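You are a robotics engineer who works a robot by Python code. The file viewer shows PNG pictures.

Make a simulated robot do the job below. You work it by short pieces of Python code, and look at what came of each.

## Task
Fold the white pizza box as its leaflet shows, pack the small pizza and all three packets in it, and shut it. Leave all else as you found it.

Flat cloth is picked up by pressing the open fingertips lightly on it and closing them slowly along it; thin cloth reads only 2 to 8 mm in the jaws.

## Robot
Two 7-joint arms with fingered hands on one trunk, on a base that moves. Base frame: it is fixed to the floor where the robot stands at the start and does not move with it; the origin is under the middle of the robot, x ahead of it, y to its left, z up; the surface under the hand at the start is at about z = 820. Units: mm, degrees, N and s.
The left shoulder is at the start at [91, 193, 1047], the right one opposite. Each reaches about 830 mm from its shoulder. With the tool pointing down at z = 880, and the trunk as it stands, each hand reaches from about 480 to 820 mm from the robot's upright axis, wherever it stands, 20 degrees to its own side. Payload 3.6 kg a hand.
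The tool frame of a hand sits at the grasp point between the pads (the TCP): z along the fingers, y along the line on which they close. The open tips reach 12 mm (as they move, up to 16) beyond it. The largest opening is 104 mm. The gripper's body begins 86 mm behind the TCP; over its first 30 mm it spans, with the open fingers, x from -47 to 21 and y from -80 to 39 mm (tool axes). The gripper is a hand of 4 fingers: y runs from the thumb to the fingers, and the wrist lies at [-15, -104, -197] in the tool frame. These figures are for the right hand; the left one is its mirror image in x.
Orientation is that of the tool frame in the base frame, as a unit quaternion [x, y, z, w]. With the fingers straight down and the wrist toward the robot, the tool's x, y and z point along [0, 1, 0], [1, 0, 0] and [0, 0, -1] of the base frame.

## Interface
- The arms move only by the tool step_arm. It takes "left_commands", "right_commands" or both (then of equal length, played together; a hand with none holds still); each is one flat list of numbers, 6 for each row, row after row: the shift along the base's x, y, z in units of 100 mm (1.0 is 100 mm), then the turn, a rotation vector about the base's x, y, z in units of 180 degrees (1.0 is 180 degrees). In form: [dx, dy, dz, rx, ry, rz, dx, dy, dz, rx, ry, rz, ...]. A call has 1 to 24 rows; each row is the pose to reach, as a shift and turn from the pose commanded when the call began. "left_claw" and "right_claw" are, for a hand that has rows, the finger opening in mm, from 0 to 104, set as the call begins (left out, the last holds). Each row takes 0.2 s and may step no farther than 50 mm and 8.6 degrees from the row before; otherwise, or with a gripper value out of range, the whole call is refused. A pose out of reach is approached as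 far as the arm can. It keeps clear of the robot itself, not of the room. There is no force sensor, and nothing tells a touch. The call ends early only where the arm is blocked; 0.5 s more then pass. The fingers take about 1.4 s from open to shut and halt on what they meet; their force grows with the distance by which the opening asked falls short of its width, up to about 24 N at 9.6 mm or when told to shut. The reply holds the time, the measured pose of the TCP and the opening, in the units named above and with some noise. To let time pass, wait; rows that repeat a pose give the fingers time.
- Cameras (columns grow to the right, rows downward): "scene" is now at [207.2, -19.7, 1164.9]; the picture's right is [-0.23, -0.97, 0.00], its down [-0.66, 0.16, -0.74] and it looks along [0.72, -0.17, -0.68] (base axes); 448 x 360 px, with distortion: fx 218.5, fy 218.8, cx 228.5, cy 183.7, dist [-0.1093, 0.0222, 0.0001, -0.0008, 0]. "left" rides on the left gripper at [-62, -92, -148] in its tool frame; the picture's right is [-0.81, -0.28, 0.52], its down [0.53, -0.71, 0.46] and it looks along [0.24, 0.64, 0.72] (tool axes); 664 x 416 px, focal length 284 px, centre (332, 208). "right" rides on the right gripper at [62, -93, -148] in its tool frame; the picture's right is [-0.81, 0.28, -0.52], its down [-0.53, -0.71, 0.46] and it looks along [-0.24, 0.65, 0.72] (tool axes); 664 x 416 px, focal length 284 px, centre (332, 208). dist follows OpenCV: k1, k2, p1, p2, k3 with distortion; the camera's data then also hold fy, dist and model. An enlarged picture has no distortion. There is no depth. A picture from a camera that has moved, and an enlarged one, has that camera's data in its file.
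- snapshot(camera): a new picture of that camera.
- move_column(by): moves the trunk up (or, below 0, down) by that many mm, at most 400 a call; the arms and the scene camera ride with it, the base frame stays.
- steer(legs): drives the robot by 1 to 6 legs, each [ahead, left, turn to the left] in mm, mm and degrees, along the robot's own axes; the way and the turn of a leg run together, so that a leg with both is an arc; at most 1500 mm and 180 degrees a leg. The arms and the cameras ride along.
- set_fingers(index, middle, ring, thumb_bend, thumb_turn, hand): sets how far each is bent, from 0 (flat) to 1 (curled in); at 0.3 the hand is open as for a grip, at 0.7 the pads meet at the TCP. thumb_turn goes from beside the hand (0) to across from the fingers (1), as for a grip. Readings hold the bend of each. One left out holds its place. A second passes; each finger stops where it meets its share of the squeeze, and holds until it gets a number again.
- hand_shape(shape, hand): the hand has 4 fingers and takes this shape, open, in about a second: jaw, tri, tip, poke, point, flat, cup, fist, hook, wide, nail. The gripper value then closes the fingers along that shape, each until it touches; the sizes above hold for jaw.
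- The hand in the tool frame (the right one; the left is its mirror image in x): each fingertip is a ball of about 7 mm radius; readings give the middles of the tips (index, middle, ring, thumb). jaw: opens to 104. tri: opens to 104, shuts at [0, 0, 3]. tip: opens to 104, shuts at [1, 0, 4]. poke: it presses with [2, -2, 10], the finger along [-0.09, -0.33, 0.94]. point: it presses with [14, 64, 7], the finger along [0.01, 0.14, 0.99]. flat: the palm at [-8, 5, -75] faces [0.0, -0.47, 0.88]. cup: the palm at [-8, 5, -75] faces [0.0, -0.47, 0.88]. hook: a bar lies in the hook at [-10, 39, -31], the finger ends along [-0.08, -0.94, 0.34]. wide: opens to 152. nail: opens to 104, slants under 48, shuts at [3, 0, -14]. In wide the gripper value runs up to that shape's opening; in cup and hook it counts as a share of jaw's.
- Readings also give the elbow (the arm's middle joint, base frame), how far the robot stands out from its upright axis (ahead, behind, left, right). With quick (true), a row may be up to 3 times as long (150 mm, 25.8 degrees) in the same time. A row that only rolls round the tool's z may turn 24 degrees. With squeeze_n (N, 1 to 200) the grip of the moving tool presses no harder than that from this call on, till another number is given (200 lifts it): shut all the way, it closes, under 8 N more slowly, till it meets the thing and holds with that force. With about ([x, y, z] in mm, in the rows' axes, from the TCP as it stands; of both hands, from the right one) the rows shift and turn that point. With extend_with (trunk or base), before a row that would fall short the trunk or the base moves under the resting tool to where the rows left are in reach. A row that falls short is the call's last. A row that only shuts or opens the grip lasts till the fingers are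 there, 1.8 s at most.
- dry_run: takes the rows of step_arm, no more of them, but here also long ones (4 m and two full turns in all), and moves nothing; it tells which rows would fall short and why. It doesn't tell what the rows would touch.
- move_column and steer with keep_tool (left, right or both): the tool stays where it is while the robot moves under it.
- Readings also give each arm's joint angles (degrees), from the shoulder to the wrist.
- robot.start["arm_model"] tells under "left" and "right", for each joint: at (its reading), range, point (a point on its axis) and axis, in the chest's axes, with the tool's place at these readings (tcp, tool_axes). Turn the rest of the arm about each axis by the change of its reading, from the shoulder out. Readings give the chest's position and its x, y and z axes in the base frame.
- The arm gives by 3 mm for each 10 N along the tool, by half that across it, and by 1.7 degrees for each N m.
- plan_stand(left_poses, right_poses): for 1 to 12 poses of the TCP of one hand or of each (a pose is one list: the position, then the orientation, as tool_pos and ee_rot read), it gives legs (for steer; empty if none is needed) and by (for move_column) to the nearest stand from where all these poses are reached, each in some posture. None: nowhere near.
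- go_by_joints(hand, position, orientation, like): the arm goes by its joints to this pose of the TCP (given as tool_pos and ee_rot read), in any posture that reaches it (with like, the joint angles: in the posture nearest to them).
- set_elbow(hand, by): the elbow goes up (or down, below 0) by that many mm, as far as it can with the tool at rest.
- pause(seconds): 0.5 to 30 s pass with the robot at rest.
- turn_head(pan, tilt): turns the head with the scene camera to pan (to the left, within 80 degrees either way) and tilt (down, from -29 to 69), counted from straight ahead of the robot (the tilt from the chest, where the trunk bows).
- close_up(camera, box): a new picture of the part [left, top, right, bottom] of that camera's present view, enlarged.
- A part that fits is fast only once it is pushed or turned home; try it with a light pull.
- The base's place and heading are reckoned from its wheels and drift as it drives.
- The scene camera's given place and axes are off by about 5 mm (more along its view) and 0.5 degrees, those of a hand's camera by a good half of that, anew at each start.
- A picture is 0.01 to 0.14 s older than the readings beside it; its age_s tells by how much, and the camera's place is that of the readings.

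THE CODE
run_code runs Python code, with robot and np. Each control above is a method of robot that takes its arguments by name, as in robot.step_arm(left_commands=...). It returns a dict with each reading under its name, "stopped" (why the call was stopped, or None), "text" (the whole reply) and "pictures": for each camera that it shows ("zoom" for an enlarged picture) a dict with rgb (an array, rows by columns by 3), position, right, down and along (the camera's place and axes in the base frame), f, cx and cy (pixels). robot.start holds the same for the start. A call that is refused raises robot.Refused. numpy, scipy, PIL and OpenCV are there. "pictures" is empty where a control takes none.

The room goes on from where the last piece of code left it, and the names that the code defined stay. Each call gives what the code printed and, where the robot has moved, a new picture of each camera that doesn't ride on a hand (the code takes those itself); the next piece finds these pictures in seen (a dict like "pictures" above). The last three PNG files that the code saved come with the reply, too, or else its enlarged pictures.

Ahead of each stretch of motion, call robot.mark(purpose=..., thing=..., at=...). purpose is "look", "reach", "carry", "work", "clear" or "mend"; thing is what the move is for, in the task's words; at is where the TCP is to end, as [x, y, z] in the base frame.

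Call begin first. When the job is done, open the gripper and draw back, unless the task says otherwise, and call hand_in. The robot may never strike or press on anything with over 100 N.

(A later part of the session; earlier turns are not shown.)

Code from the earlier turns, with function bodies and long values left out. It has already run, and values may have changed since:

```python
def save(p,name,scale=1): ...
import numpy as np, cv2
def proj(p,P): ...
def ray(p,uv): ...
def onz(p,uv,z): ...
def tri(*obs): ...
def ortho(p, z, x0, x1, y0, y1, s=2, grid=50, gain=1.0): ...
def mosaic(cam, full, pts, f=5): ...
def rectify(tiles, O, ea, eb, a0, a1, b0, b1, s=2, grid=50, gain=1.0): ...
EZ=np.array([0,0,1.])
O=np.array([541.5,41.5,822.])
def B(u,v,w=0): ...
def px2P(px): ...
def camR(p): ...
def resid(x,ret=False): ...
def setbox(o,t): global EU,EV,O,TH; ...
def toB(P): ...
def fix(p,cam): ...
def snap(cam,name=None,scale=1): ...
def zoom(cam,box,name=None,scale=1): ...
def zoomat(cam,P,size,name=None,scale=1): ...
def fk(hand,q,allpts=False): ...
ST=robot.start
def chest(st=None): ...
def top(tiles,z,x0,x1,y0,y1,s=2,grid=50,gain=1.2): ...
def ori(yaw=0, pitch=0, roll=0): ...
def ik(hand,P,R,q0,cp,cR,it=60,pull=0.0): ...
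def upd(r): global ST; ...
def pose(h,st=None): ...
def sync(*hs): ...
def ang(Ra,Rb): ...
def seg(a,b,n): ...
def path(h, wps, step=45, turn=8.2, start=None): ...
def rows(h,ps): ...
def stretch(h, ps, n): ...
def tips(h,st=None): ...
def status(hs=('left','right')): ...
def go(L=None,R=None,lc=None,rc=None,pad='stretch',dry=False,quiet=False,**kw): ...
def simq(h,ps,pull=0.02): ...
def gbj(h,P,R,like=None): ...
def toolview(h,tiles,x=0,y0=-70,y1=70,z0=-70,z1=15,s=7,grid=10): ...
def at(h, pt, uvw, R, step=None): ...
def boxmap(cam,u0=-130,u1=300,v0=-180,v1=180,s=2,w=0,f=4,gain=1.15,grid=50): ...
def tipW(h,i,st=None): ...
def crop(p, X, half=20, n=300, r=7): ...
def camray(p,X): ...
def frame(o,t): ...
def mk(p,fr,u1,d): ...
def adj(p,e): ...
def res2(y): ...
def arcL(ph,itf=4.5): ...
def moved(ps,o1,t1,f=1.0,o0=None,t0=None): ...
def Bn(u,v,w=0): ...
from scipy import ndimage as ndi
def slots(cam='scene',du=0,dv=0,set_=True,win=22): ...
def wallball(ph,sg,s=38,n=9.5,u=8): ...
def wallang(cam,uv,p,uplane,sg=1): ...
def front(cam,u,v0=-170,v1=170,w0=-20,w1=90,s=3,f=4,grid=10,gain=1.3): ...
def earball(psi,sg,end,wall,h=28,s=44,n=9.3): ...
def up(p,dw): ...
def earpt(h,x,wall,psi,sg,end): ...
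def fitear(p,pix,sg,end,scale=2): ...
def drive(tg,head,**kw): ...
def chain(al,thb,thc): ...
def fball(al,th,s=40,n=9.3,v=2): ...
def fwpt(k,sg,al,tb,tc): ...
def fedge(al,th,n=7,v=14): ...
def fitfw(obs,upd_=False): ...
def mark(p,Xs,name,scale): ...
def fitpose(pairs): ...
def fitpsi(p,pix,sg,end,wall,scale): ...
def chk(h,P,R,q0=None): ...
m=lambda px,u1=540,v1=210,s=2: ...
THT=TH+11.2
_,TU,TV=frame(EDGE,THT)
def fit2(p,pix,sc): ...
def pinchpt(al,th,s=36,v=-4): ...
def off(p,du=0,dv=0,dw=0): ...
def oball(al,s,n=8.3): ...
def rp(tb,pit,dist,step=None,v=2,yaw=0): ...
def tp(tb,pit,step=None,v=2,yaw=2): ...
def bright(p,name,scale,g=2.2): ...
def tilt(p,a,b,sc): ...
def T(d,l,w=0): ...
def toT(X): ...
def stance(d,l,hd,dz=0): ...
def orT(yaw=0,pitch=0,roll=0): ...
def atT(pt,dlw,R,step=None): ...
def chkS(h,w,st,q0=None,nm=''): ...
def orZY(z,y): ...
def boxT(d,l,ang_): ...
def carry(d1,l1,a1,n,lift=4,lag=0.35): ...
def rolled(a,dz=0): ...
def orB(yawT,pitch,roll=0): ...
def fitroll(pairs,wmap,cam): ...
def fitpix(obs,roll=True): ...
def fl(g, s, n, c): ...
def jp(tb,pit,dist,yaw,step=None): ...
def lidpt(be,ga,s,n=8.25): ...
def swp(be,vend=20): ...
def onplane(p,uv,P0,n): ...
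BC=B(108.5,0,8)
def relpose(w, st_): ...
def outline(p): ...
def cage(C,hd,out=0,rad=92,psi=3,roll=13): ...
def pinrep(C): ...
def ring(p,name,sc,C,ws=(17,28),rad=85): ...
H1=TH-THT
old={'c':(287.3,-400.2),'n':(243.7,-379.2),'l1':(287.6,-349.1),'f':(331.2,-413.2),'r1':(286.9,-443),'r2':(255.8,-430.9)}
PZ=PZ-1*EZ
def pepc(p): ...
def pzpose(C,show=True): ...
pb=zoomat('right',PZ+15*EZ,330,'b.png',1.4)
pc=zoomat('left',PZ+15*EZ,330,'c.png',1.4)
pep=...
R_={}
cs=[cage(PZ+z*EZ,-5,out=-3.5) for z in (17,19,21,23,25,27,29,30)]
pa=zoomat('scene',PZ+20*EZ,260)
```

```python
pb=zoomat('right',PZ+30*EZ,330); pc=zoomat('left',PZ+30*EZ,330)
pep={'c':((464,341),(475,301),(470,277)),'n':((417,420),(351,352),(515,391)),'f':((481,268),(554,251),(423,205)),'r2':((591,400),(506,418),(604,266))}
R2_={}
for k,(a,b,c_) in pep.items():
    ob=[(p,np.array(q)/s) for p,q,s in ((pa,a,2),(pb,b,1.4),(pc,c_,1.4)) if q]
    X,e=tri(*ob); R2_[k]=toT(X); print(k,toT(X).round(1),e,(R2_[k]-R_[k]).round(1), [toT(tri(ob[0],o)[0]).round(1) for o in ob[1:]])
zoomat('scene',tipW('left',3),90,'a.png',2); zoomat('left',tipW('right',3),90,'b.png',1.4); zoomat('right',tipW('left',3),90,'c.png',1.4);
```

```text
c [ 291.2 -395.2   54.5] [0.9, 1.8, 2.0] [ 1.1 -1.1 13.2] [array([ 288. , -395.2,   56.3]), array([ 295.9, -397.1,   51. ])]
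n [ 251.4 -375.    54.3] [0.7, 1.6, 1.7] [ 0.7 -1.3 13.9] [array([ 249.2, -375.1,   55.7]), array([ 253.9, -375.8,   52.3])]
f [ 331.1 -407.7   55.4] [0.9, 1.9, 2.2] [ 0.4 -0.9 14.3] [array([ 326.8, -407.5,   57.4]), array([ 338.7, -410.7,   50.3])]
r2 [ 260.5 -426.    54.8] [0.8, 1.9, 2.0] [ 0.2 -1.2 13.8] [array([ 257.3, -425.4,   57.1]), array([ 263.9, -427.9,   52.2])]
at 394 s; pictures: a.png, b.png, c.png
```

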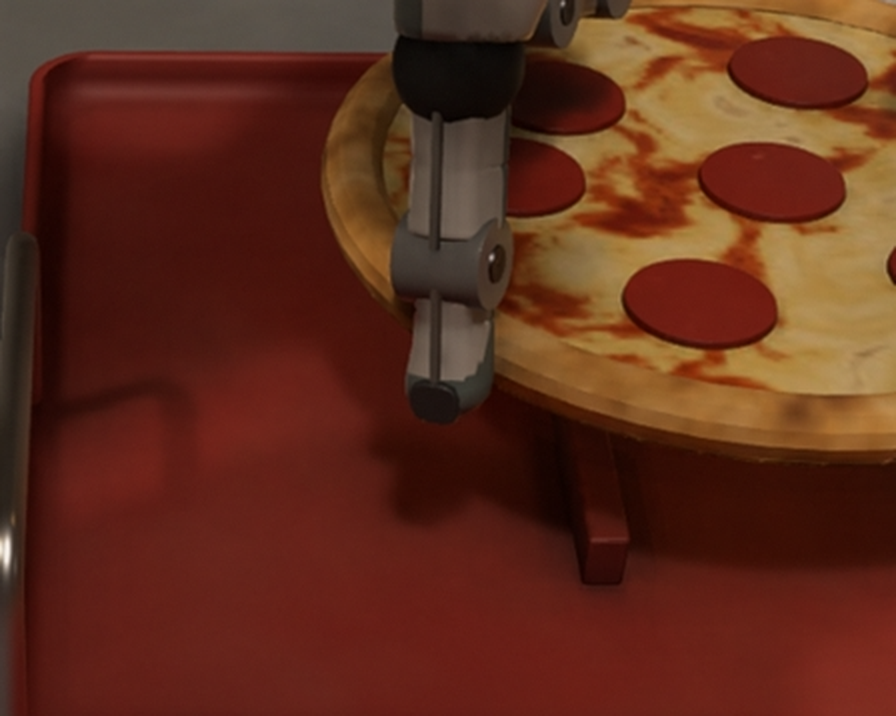

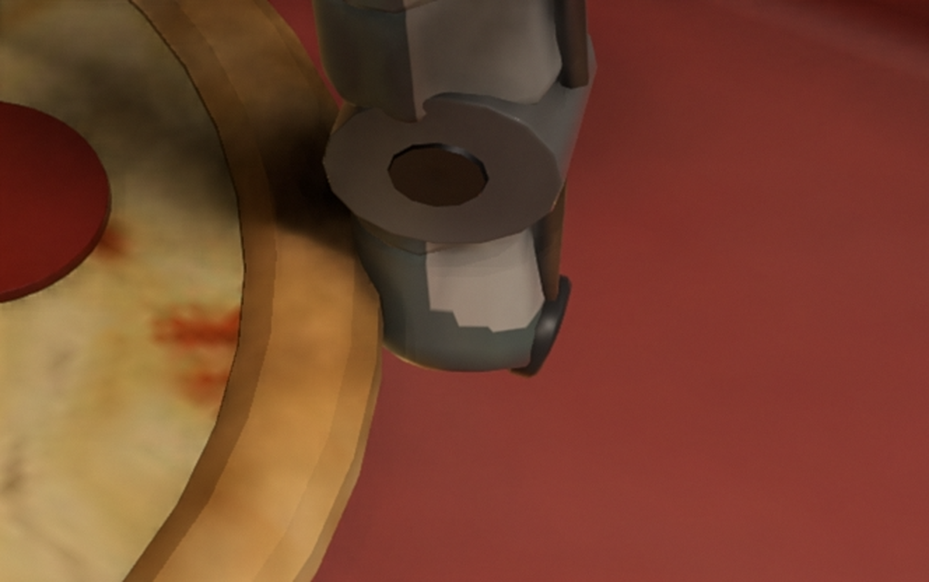

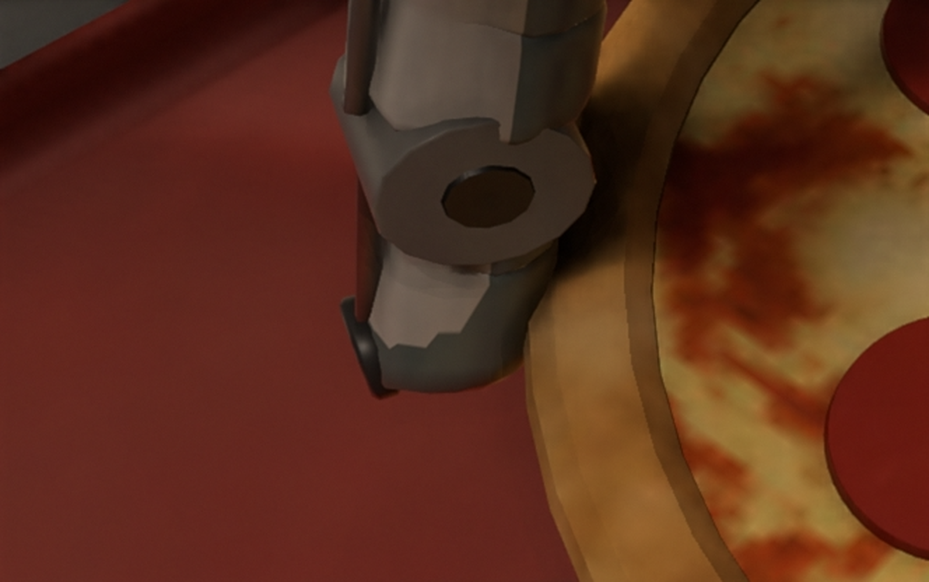

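```python
robot.mark(purpose='mend',thing='small pizza',at=[float(x) for x in cage(PZ-5*EZ,-5,out=-2)['right'][0]])
cs=[cage(PZ+z*EZ,-5,out=-3.5) for z in (23,15,8,4,2.5)]
go(L=[c['left'] for c in cs],R=[c['right'] for c in cs],quiet=True)
r=upd(robot.set_fingers(ring=0.2,thumb_bend=0.2,hand='left'))
r=upd(robot.set_fingers(ring=0.2,thumb_bend=0.2,hand='right')); pinrep(PZ)
cs=[cage(PZ+z*EZ,-5,out=o) for z,o in ((2,1),(0,3),(-3,3),(-5.5,3))]
go(L=[c['left'] for c in cs],R=[c['right'] for c in cs],quiet=True)
pinrep(PZ); Xs=pzpose(PZ)
pa=zoomat('scene',PZ,260); ring(pa,'a.png',2,PZ,(26,))
```

```text
["left joints allow a turn about the tool's z of: [70.0, -80.0]", "right joints allow a turn about the tool's z of: [140.0, -100.0]"]
left err [-0.6  0.5  0.3] 0.3 [[-5.1, -6.1, -58.4], [10.0, -7.5, -57.4], [30.0, 73.8, -6.2], [3.4, -65.6, -1.5]] [1.0, 1.0, 0.2, 0.36, 0.99]
    r 91.6 w 25.8
    r 92.5 w 28.0
right err [-1.5  1.5  1.9] 0.2 [[4.6, -4.2, -57.8], [-9.8, -8.5, -56.3], [-29.0, 74.6, -5.0], [1.1, -67.0, -1.0]] [1.0, 1.0, 0.2, 0.25, 0.97]
    r 90.7 w 27.1
    r 90.4 w 27.5
["left joints allow a turn about the tool's z of: [70.0, -80.0]", "right joints allow a turn about the tool's z of: [140.0, -100.0]"]
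left err [ 0.7  0.3 -0.7] 0.2 [[-5.1, -6.1, -58.4], [10.0, -7.5, -57.4], [31.5, 73.9, -6.1], [4.0, -67.1, -2.4]] [1.0, 1.0, 0.2, 0.25, 0.99]
    r 96.7 w 17.6
    r 98.8 w 18.5
right err [-1.2  0.4  0.5] 0.2 [[4.6, -4.2, -57.8], [-9.8, -8.5, -56.3], [-29.0, 74.6, -5.0], [0.8, -65.7, -1.3]] [1.0, 1.0, 0.2, 0.34, 0.97]
    r 94.2 w 17.9
    r 95.5 w 18.1
  pep rel [-0.5 49.   6.1]
  pep rel [ 42.9 -13.5   5.3]
  pep rel [-29.1  61.3   2.1]
  pep rel [-6.3 28.2 -0.8]
  pep rel [0.6 0.9 3.4]
  pep rel [-42.1  23.9   2.8]
  pep rel [-32.8 -28.5   3.6]
at 399 s; pictures: scene, b.png, c.png, a.png
```

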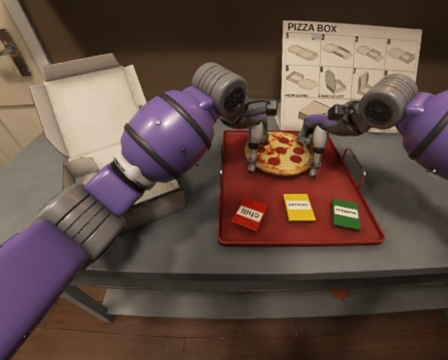

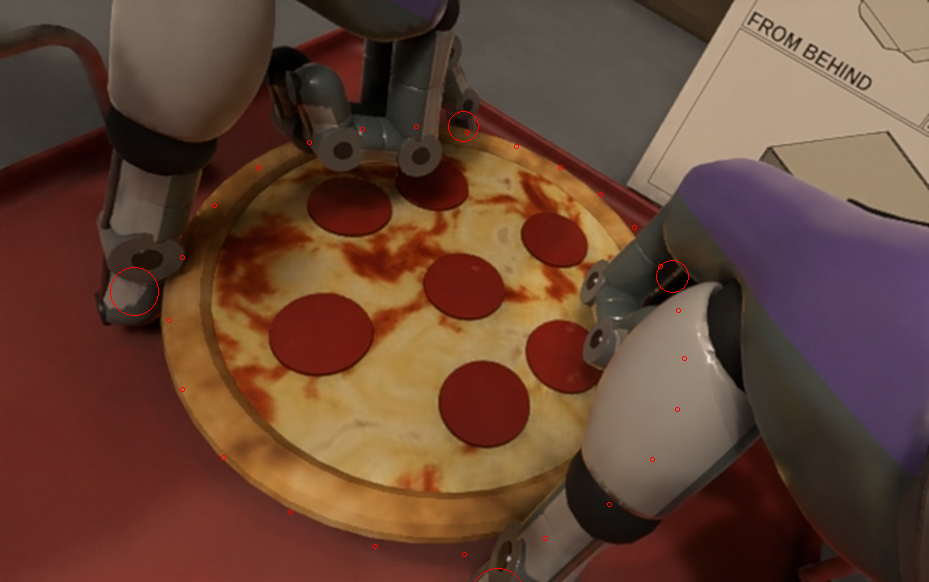

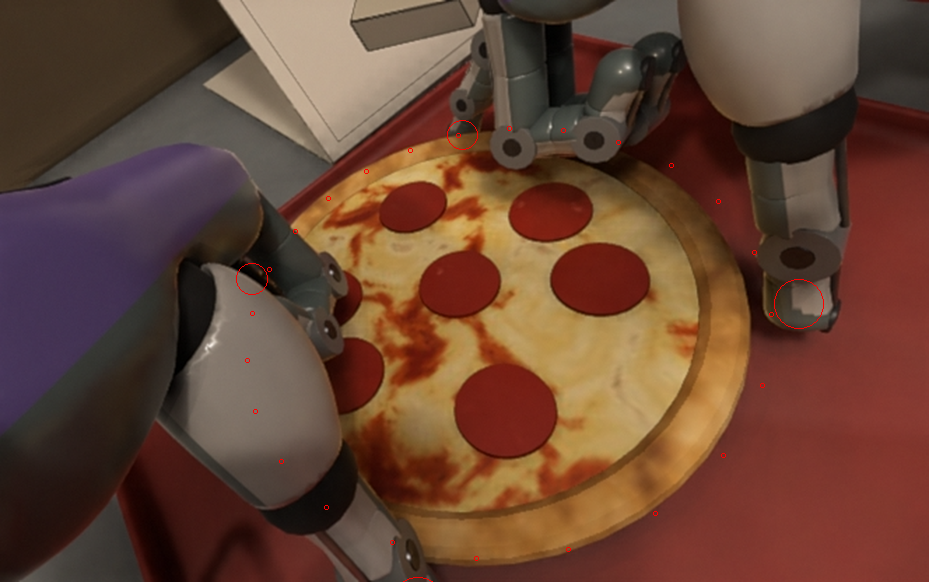

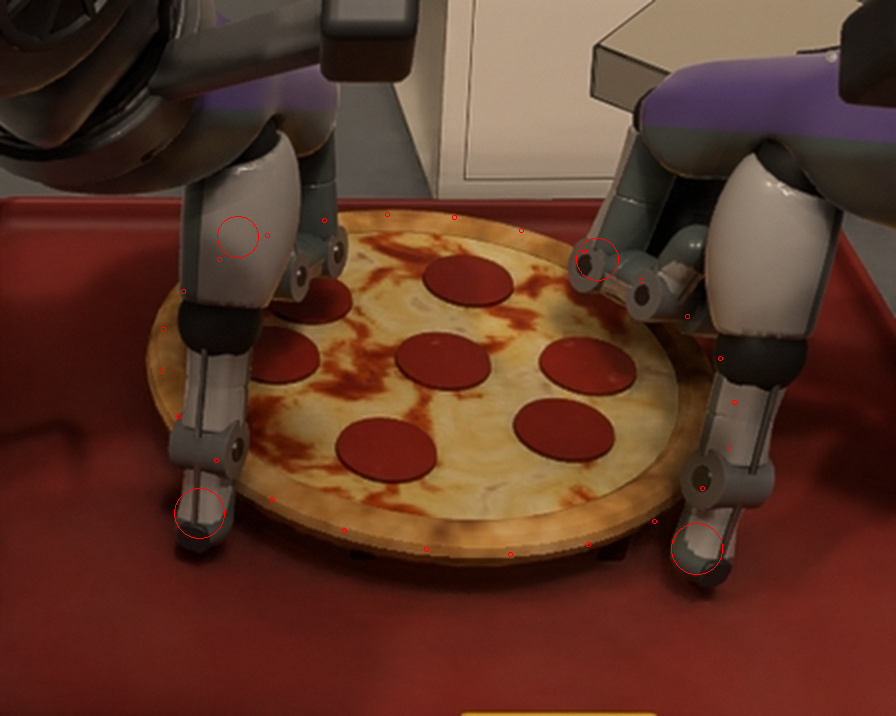

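```python
PZ=PZ+1.2*TU+4*TV-6*EZ
cs=[cage(PZ,-5,out=o) for o in (1,-1)]
go(L=[c['left'] for c in cs],R=[c['right'] for c in cs],quiet=True)
r=upd(robot.set_fingers(ring=0.38,thumb_bend=0.42,hand='left'))
r=upd(robot.set_fingers(ring=0.38,thumb_bend=0.42,hand='right')); pinrep(PZ)
robot.mark(purpose='carry',thing='small pizza',at=[float(x) for x in cage(BC,TH-THT,out=-3)['right'][0]])
cs=[cage(PZ+z*EZ,-5,out=o) for o,z in ((-2.5,0),(-3.5,1),(-3.5,4),(-3.5,9),(-3.5,15),(-3.5,20))]
go(L=[c['left'] for c in cs],R=[c['right'] for c in cs],quiet=True)
pinrep(PZ); Xs=pzpose(PZ+26*EZ)
pa=zoomat('scene',PZ+16*EZ,260); ring(pa,'a.png',2,PZ,(46,))
```

```text
["left joints allow a turn about the tool's z of: [70.0, -80.0]", "right joints allow a turn about the tool's z of: [130.0, -100.0]"]
left err [0.5 0.8 0. ] 0.2 [[-5.1, -6.1, -58.4], [10.0, -7.5, -57.4], [29.1, 67.1, -1.7], [1.9, -58.0, 0.9]] [1.0, 1.0, 0.25, 0.36, 0.99]
    r 85.2 w 15.3
    r 89.6 w 14.8
right err [-0.4 -1.1  2. ] 0.3 [[4.6, -4.2, -57.8], [-9.8, -8.5, -56.3], [-29.5, 72.6, -4.6], [-2.3, -61.8, 0.1]] [1.0, 1.0, 0.21, 0.28, 0.99]
    r 89.9 w 17.1
    r 93.5 w 18.4
["left joints allow a turn about the tool's z of: [70.0, -80.0]", "right joints allow a turn about the tool's z of: [130.0, -100.0]"]
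left err [ 1.   1.7 -0.3] 0.2 [[-5.1, -6.1, -58.4], [10.0, -7.5, -57.4], [29.1, 67.1, -1.7], [3.2, -57.4, 1.0]] [1.0, 1.0, 0.25, 0.36, 1.0]
    r 84.0 w 34.6
    r 88.9 w 34.5
right err [ 1.3 -0.6 -0.6] 0.2 [[4.6, -4.2, -57.8], [-9.8, -8.5, -56.3], [-29.8, 70.5, -3.3], [-2.0, -62.0, 1.0]] [1.0, 1.0, 0.22, 0.28, 0.98]
    r 86.5 w 33.6
    r 91.6 w 34.5
  pep rel [ 41.5 -19.9   4.9]
  pep rel [ 5.5 41.3 -2.6]
  pep rel [-24.4  55.6  -2.6]
  pep rel [-2.2 21.3 -5.4]
  pep rel [ 3.9 -6.4 -1.4]
  pep rel [-37.8  18.   -1.9]
  pep rel [-29.7 -35.1  -1.6]
at 404 s; pictures: scene, b.png, c.png, a.png
```

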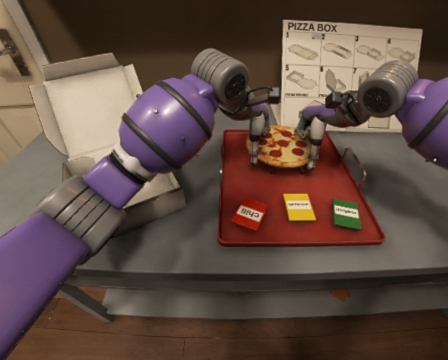

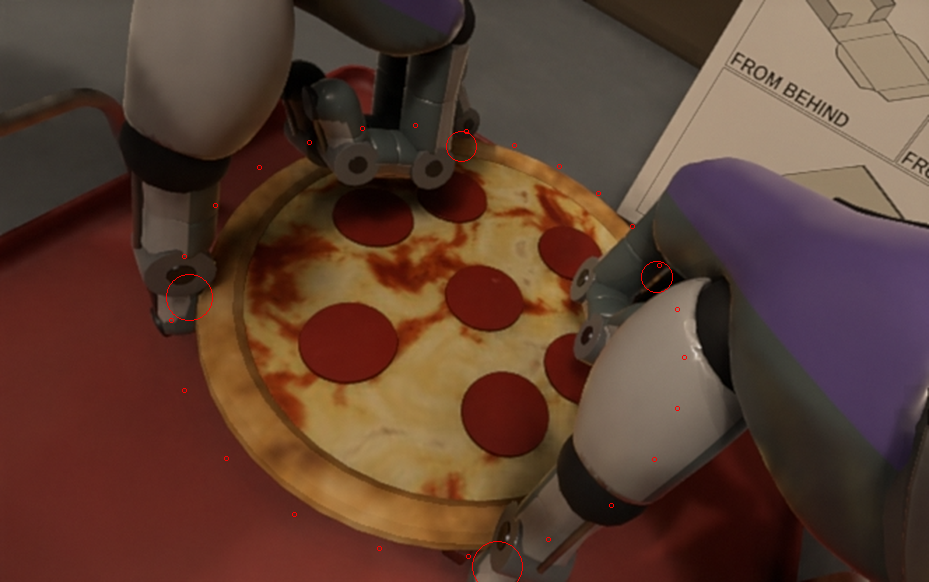

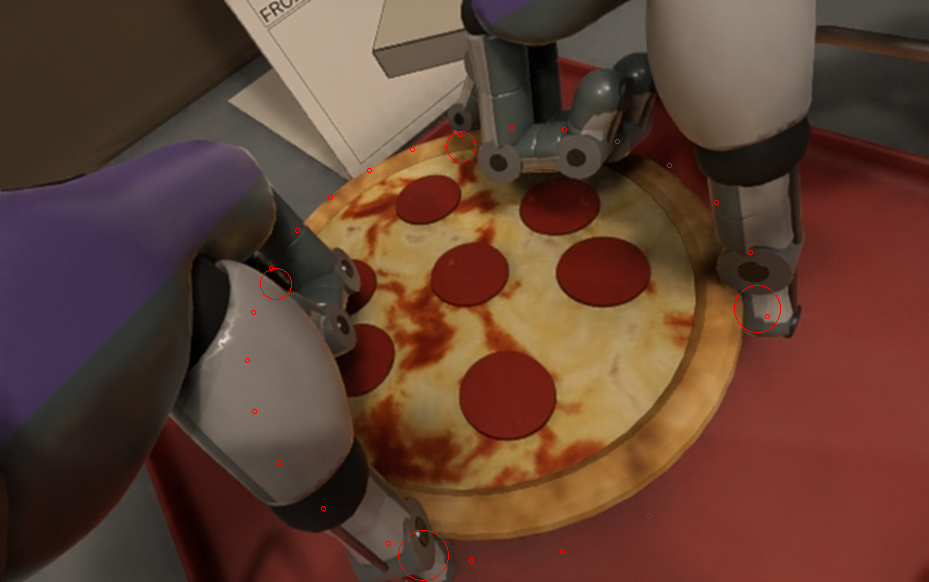

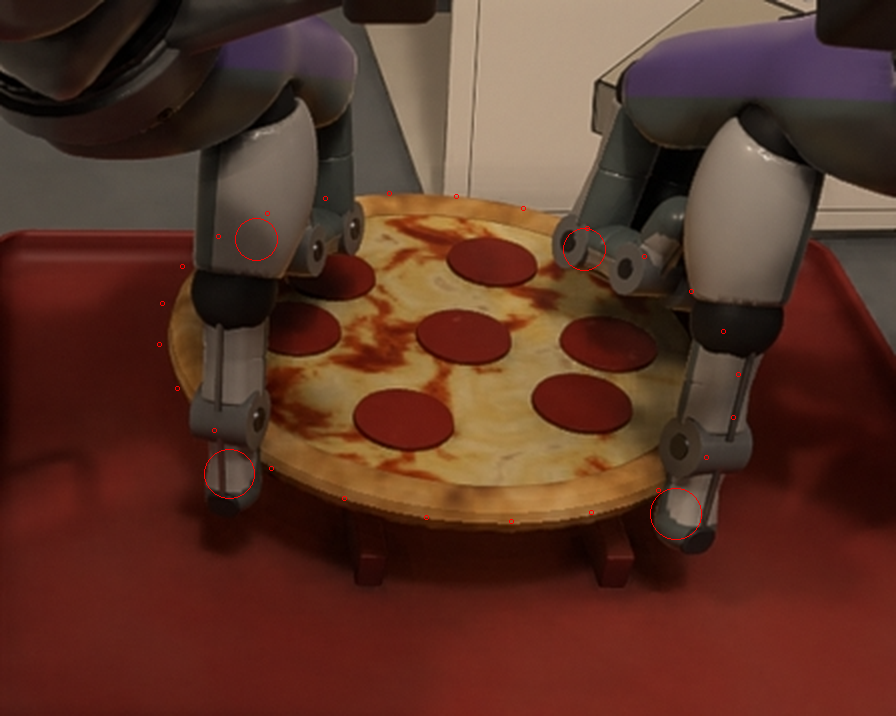

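```python
C1=B(104,2.5,64); cs=[]
for z in (27,37,49,60): cs.append(cage(PZ+z*EZ,-5,out=-3.5))
n=18; w0=PZ[2]-O[2]+66
for i in range(1,n+1):
    t=i/n; s=0.5-0.5*np.cos(np.pi*t); C=PZ+(C1-PZ)*s; C[2]=O[2]+w0+(64-w0)*t**3+6*np.sin(np.pi*t)
    cs.append(cage(C,-5+(H1+5)*s,out=-3.5))
go(L=[c['left'] for c in cs],R=[c['right'] for c in cs],quiet=True)
pinrep(C1); Xs=pzpose(C1+6*EZ)
pa=zoomat('scene',B(108,0,50),330); ring(pa,'a.png',2,BC,(72,))
```

```text
["left joints allow a turn about the tool's z of: [220.0, -110.0]", "right joints allow a turn about the tool's z of: [80.0, -70.0]"]
left err [ 0.1  1.2 -1. ] 0.3 [[-5.1, -6.1, -58.4], [10.0, -7.5, -57.4], [29.5, 67.5, -2.7], [3.2, -57.4, 1.0]] [1.0, 1.0, 0.24, 0.36, 1.0]
    r 83.6 w 61.0
    r 89.0 w 61.6
right err [-0.3  0.3  0.1] 0.5 [[4.6, -4.2, -57.8], [-9.8, -8.5, -56.3], [-30.1, 69.8, -2.4], [-1.7, -60.1, 1.0]] [1.0, 1.0, 0.22, 0.3, 0.98]
    r 84.9 w 61.4
    r 89.8 w 61.2
  pep rel [-21.1  37.    1.7]
  pep rel [44.8  7.6  5.6]
  pep rel [-52.3  32.2  -0.9]
  pep rel [-18.7  15.5  -0.4]
  pep rel [ 5.3 -2.7  0.4]
  pep rel [-42.3  -6.4  -0.3]
at 409 s; pictures: scene, b.png, c.png, a.png
```

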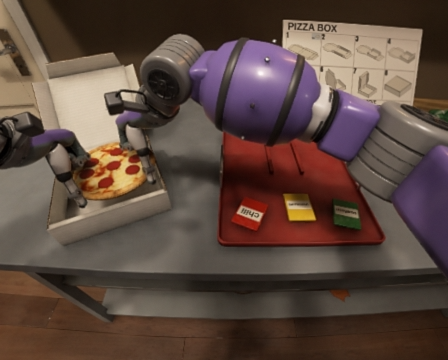

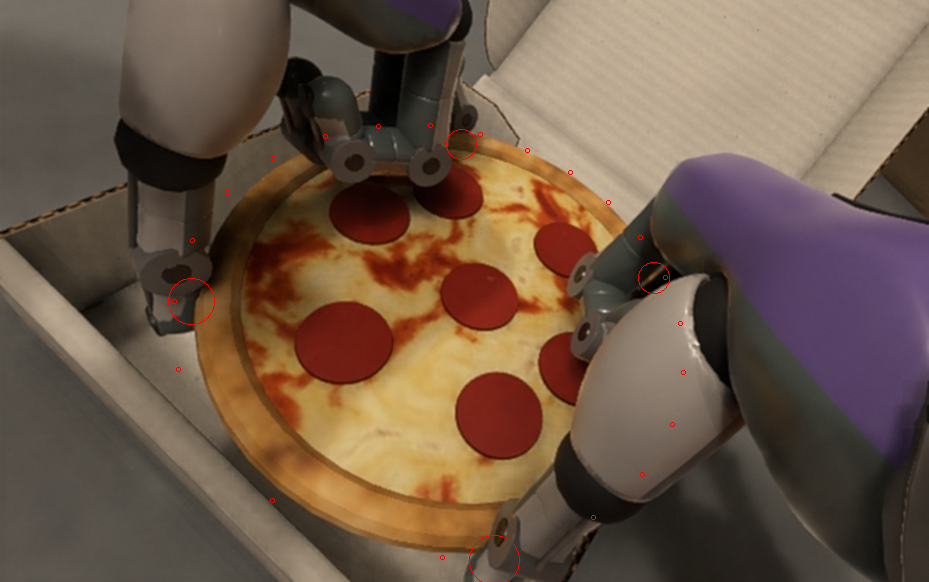

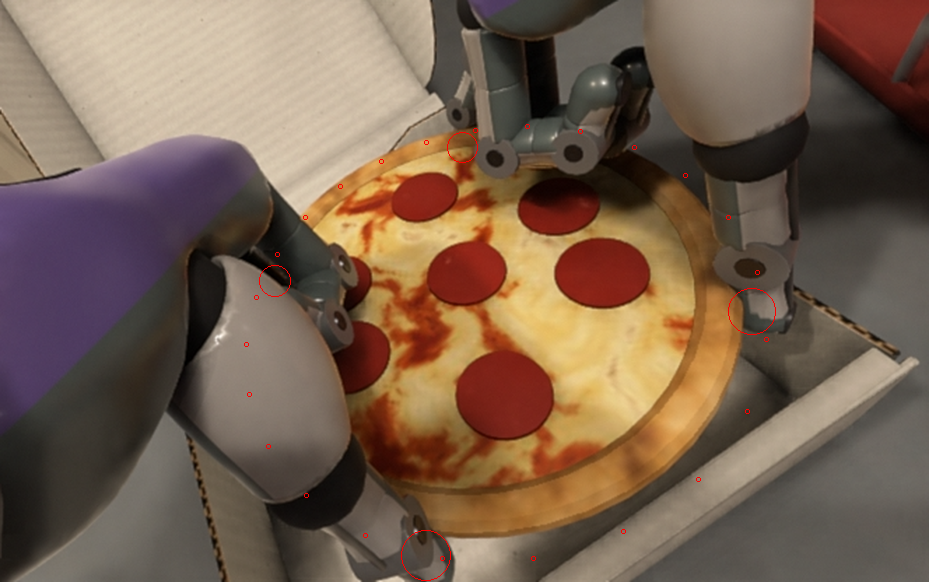

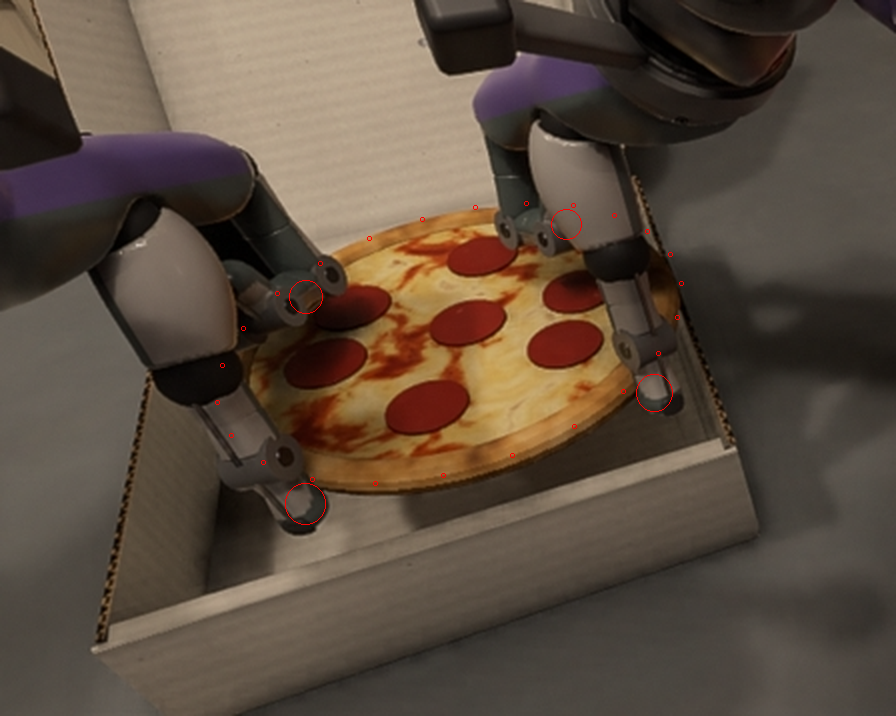

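```python
im=boxmap('scene',-60,330,-170,190,s=2); im.save('bm.png')
pc=zoomat('left',C1+6*EZ,330); pb=zoomat('right',C1+6*EZ,330)
x=fitpix([(pa,2,[((-1.75,104.5,51),(93,650)),((-1.75,-104.5,51),(737,447)),((-1.75,-104.5,-1.5),(758,536))]),(pc,1.4,[((-1.75,-104.5,51),(919,361))])],roll=False)
print(toB(ST['left_elbow']),toB(ST['right_elbow']))
snap('scene','a.png',2);
```

```text
[19.6 27.5 -4.5  3. ] [-1.7 -0.4  0.4  0.3  2.1 -0.5 -0.6  0.2]
[-69.72 364.88  96.95] [-208.43 -309.01  199.65]
at 409 s; pictures: bm.png, a.png
```

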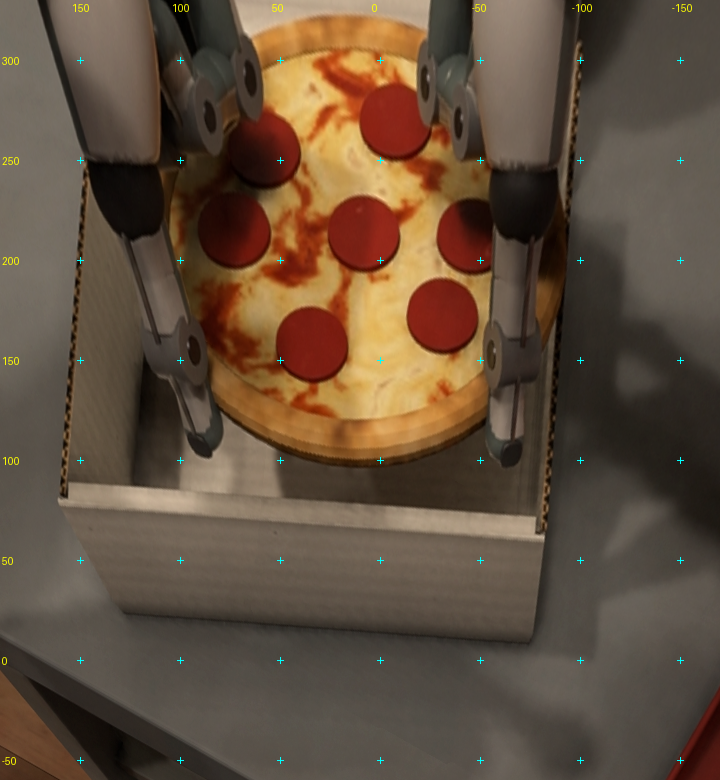

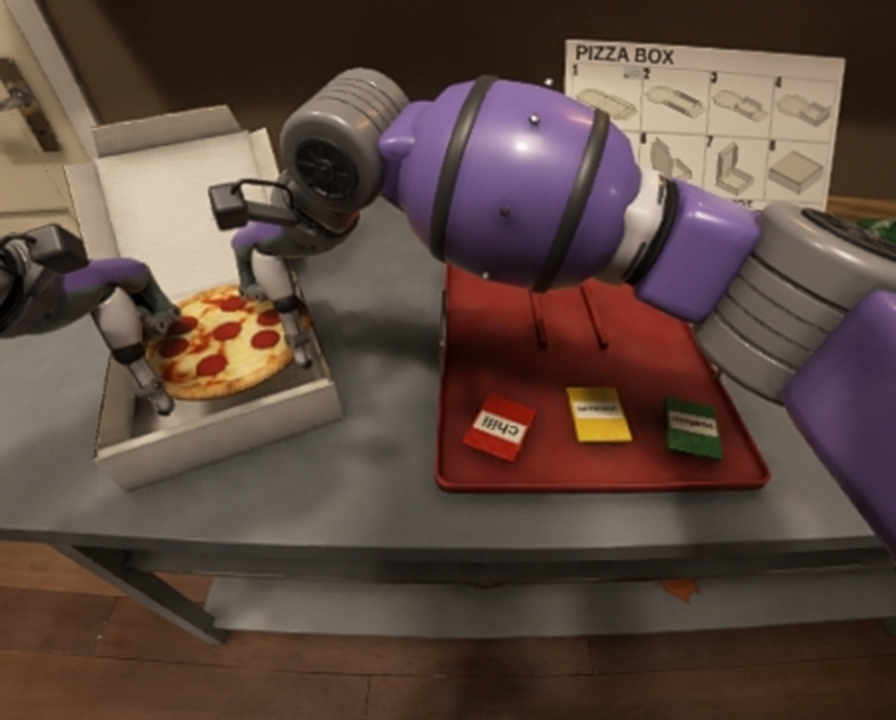

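```python
setbox(B(18.5,26.7),TH-4.2); H1=TH-THT; print(toT(O),H1)
C2=B(112,1.5,64); cs=[]
for s in (0.2,0.55,0.85,1):
    cs.append(cage(C1+(C2-C1)*s+2*np.sin(np.pi*s)*EZ,H1+4.2*(1-s),out=-3.5))
for w in (56,46,36,28): cs.append(cage(B(112,1.5,w),H1,out=-3.5))
robot.mark(purpose='carry',thing='small pizza',at=[float(x) for x in cage(B(112,1.5,13.5),H1,out=-3.5)['right'][0]])
go(L=[c['left'] for c in cs],R=[c['right'] for c in cs],quiet=True)
pinrep(B(112,1.5,28)); status()
im=boxmap('scene',-60,330,-170,170,s=2); im.save('bm.png')
pb=snap('right','b.png',1.4); pc=snap('left','c.png',1.4)
```

```text
[ 87.61 -58.18   0.  ] 25.60431925184424
["left joints allow a turn about the tool's z of: [200.0, -130.0]", "right joints allow a turn about the tool's z of: [60.0, -60.0]"]
left err [-0.8  1.4 -0.9] 0.4 [[-5.1, -6.1, -58.4], [10.0, -7.5, -57.4], [29.5, 67.5, -2.7], [3.2, -57.4, 1.0]] [1.0, 1.0, 0.24, 0.36, 1.0]
    r 84.4 w 25.4
    r 89.0 w 25.6
right err [ 0.6 -0.5 -0.5] 0.2 [[4.6, -4.2, -57.8], [-9.8, -8.5, -56.3], [-28.8, 69.7, -2.5], [-1.4, -59.9, 1.6]] [1.0, 1.0, 0.22, 0.28, 0.97]
    r 85.1 w 24.4
    r 89.5 w 25.0
left tcp [109.   45.6  28.1] err [-0.1  1.6 -0.9] 0.4 w 64.3 q [ 58.  62.  -8. 122.  56. -81.  47.] elb [-131.  344.   91.]
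   tips [[104.1, 55.1, 86.1], [106.5, 69.5, 81.8], [181.8, 56.6, 25.6], [54.3, 63.1, 25.4]]
right tcp [109.1 -42.1  27.5] err [ 0.3 -0.7 -0.5] 0.2 w 66.0 q [117.   0. -79.  75.  66. -60.  40.] elb [-195. -321.  181.]
   tips [[106.0, -51.8, 84.8], [105.5, -66.1, 80.0], [183.8, -51.8, 25.0], [51.5, -58.4, 24.4]]
at 411 s; pictures: scene, bm.png, b.png, c.png
```

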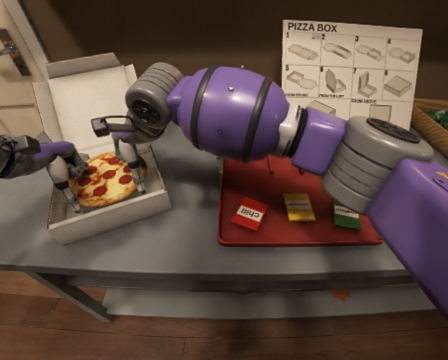

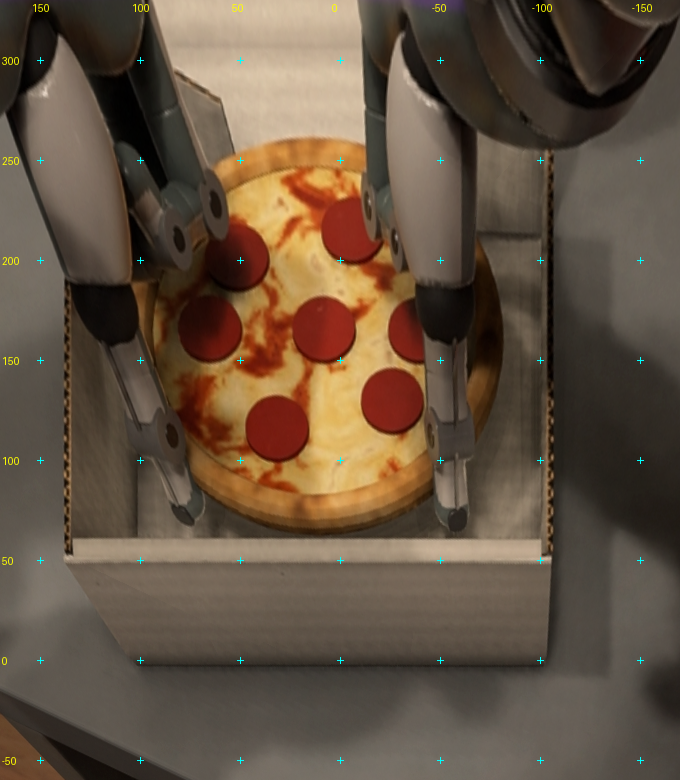

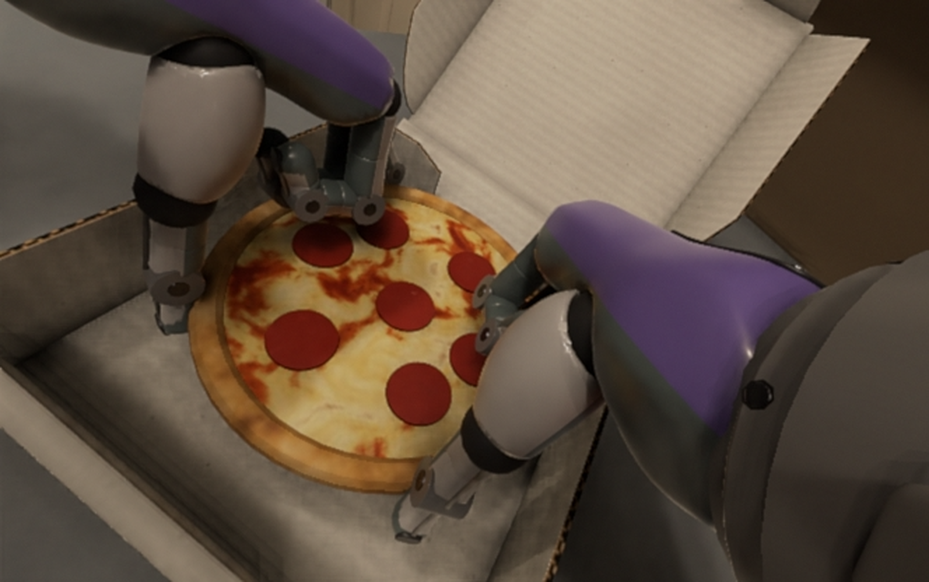

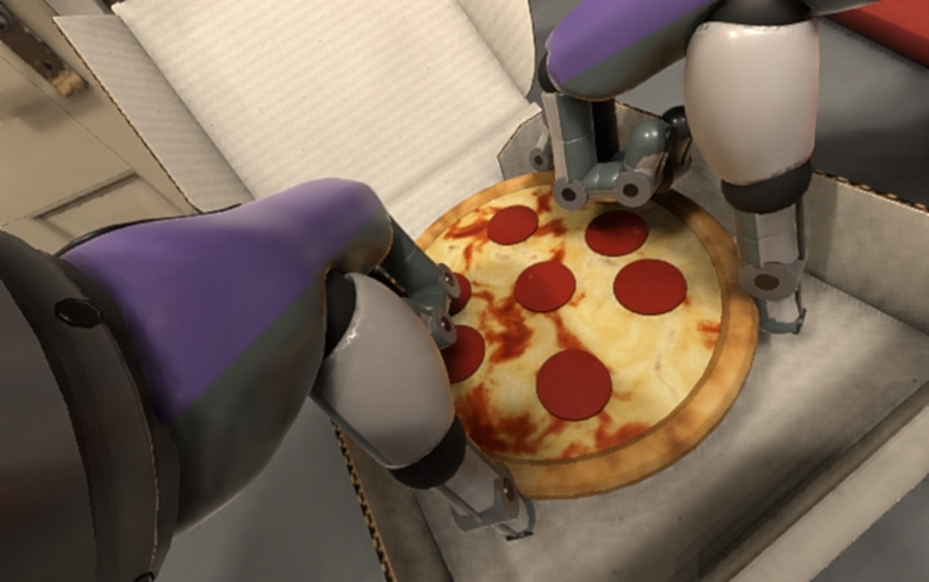

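```python
cs=[cage(B(112,1,w),H1,out=-3.5) for w in (22,17,14,13.2)]
go(L=[c['left'] for c in cs],R=[c['right'] for c in cs],quiet=True)
cs=[cage(B(112,1,13.2),H1,out=o) for o in (-2.5,-1.5,-0.5,0.5,1.5)]
go(L=[c['left'] for c in cs],R=[c['right'] for c in cs],quiet=True,squeeze_n=1)
pinrep(B(112,1,13)); Xs=pzpose(B(112,1,12))
```

```text
["left joints allow a turn about the tool's z of: [200.0, -130.0]", "right joints allow a turn about the tool's z of: [70.0, -60.0]"]
["left joints allow a turn about the tool's z of: [200.0, -130.0]", "right joints allow a turn about the tool's z of: [70.0, -60.0]"]
left err [ 0.7  0.2 -0.7] 0.3 [[-5.1, -6.1, -58.4], [10.0, -7.5, -57.4], [28.5, 66.9, -2.9], [2.1, -58.1, 0.7]] [1.0, 1.0, 0.25, 0.38, 1.0]
    r 86.1 w 11.3
    r 90.8 w 11.3
right err [-0.3  1.1  0.7] 0.3 [[4.6, -4.2, -57.8], [-9.8, -8.5, -56.3], [-29.7, 69.9, -3.2], [-2.1, -59.3, 1.7]] [1.0, 1.0, 0.23, 0.3, 0.99]
    r 87.2 w 10.6
    r 92.4 w 11.8
  pep rel [10.3 37.1 11.5]
  pep rel [-20.9  39.2   8.2]
  pep rel [43.2  3.8  9.5]
  pep rel [-53.   33.8   4.5]
  pep rel [-21.3  15.2   5.8]
  pep rel [ 1.5 -3.7  6.2]
  pep rel [-45.4  -4.1   4.8]
  pep rel [-12.8 -44.    5.1]
at 413 s; pictures: scene, b.png, c.png
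```

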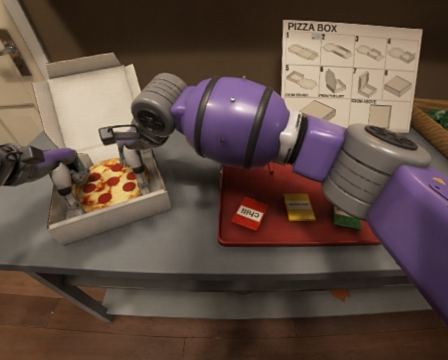

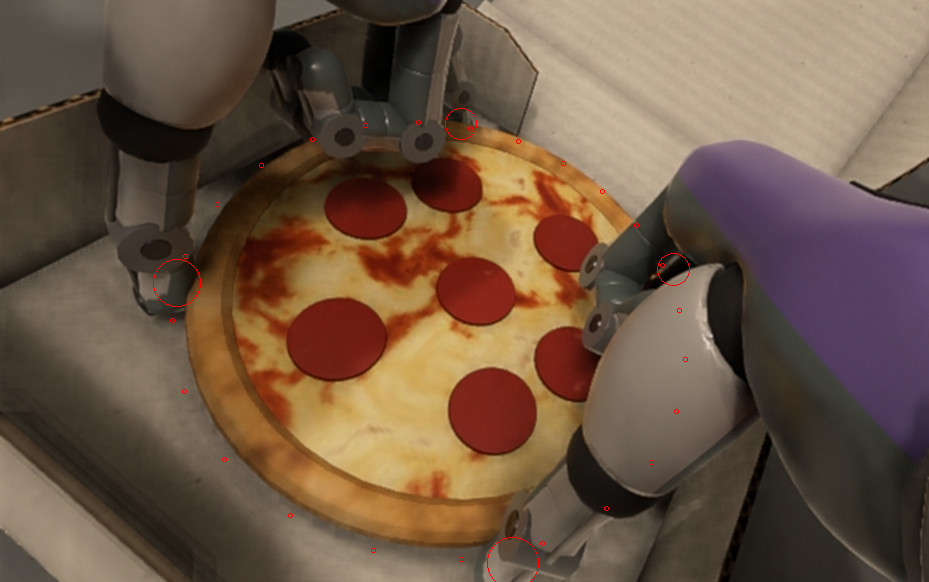

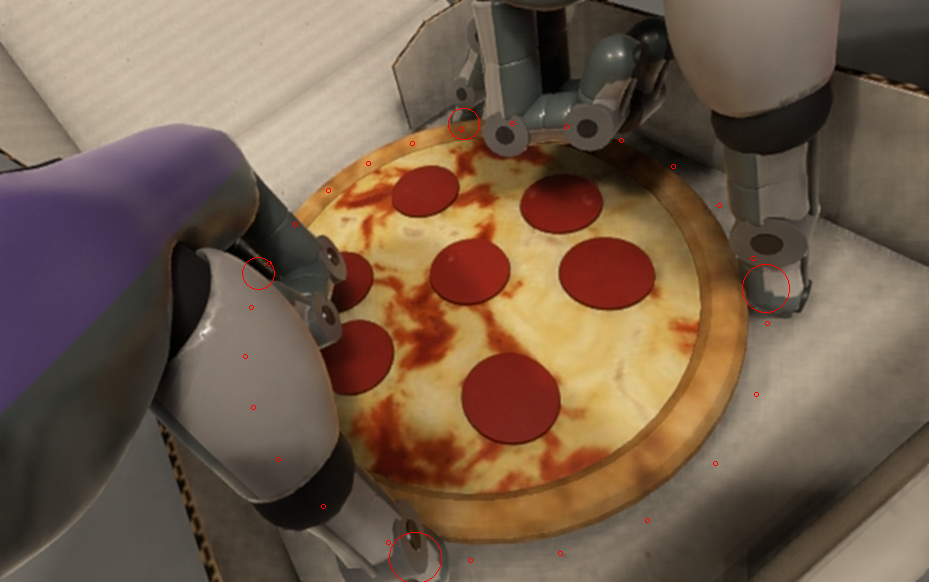

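```python
robot.mark(purpose='clear',thing='small pizza',at=[float(x) for x in cage(B(112,1,90),H1,out=8)['right'][0]])
r=upd(robot.set_fingers(ring=0.2,thumb_bend=0.2,hand='left'))
r=upd(robot.set_fingers(ring=0.2,thumb_bend=0.2,hand='right'))
pinrep(B(112,1,13)); Xs=pzpose(B(112,1,8))
pk=zoomat('scene',T(110,-390,18),330,'a.png',2)
```

```text
left err [ 0.6 -0.1 -0.3] 0.2 [[-5.1, -6.1, -58.4], [10.0, -7.5, -57.4], [30.9, 71.9, -5.2], [3.1, -58.0, 1.5]] [1.0, 1.0, 0.21, 0.38, 1.0]
    r 86.6 w 10.6
    r 95.6 w 13.5
right err [-0.4  1.   0.7] 0.3 [[4.6, -4.2, -57.8], [-9.8, -8.5, -56.3], [-29.2, 72.8, -4.8], [-1.7, -63.3, -0.9]] [1.0, 1.0, 0.21, 0.29, 0.99]
    r 90.9 w 13.1
    r 94.0 w 13.6
  pep rel [ 8.5 37.9 13.1]
  pep rel [-20.7  40.3   8. ]
  pep rel [43.5  4.3  9.5]
  pep rel [-53.4  33.9   6.2]
  pep rel [-21.7  15.3   7.6]
  pep rel [ 1.2 -3.4  7.6]
  pep rel [-45.8  -4.    7.2]
  pep rel [-13.2 -44.1   8.1]
at 415 s; pictures: scene, b.png, c.png, a.png
```

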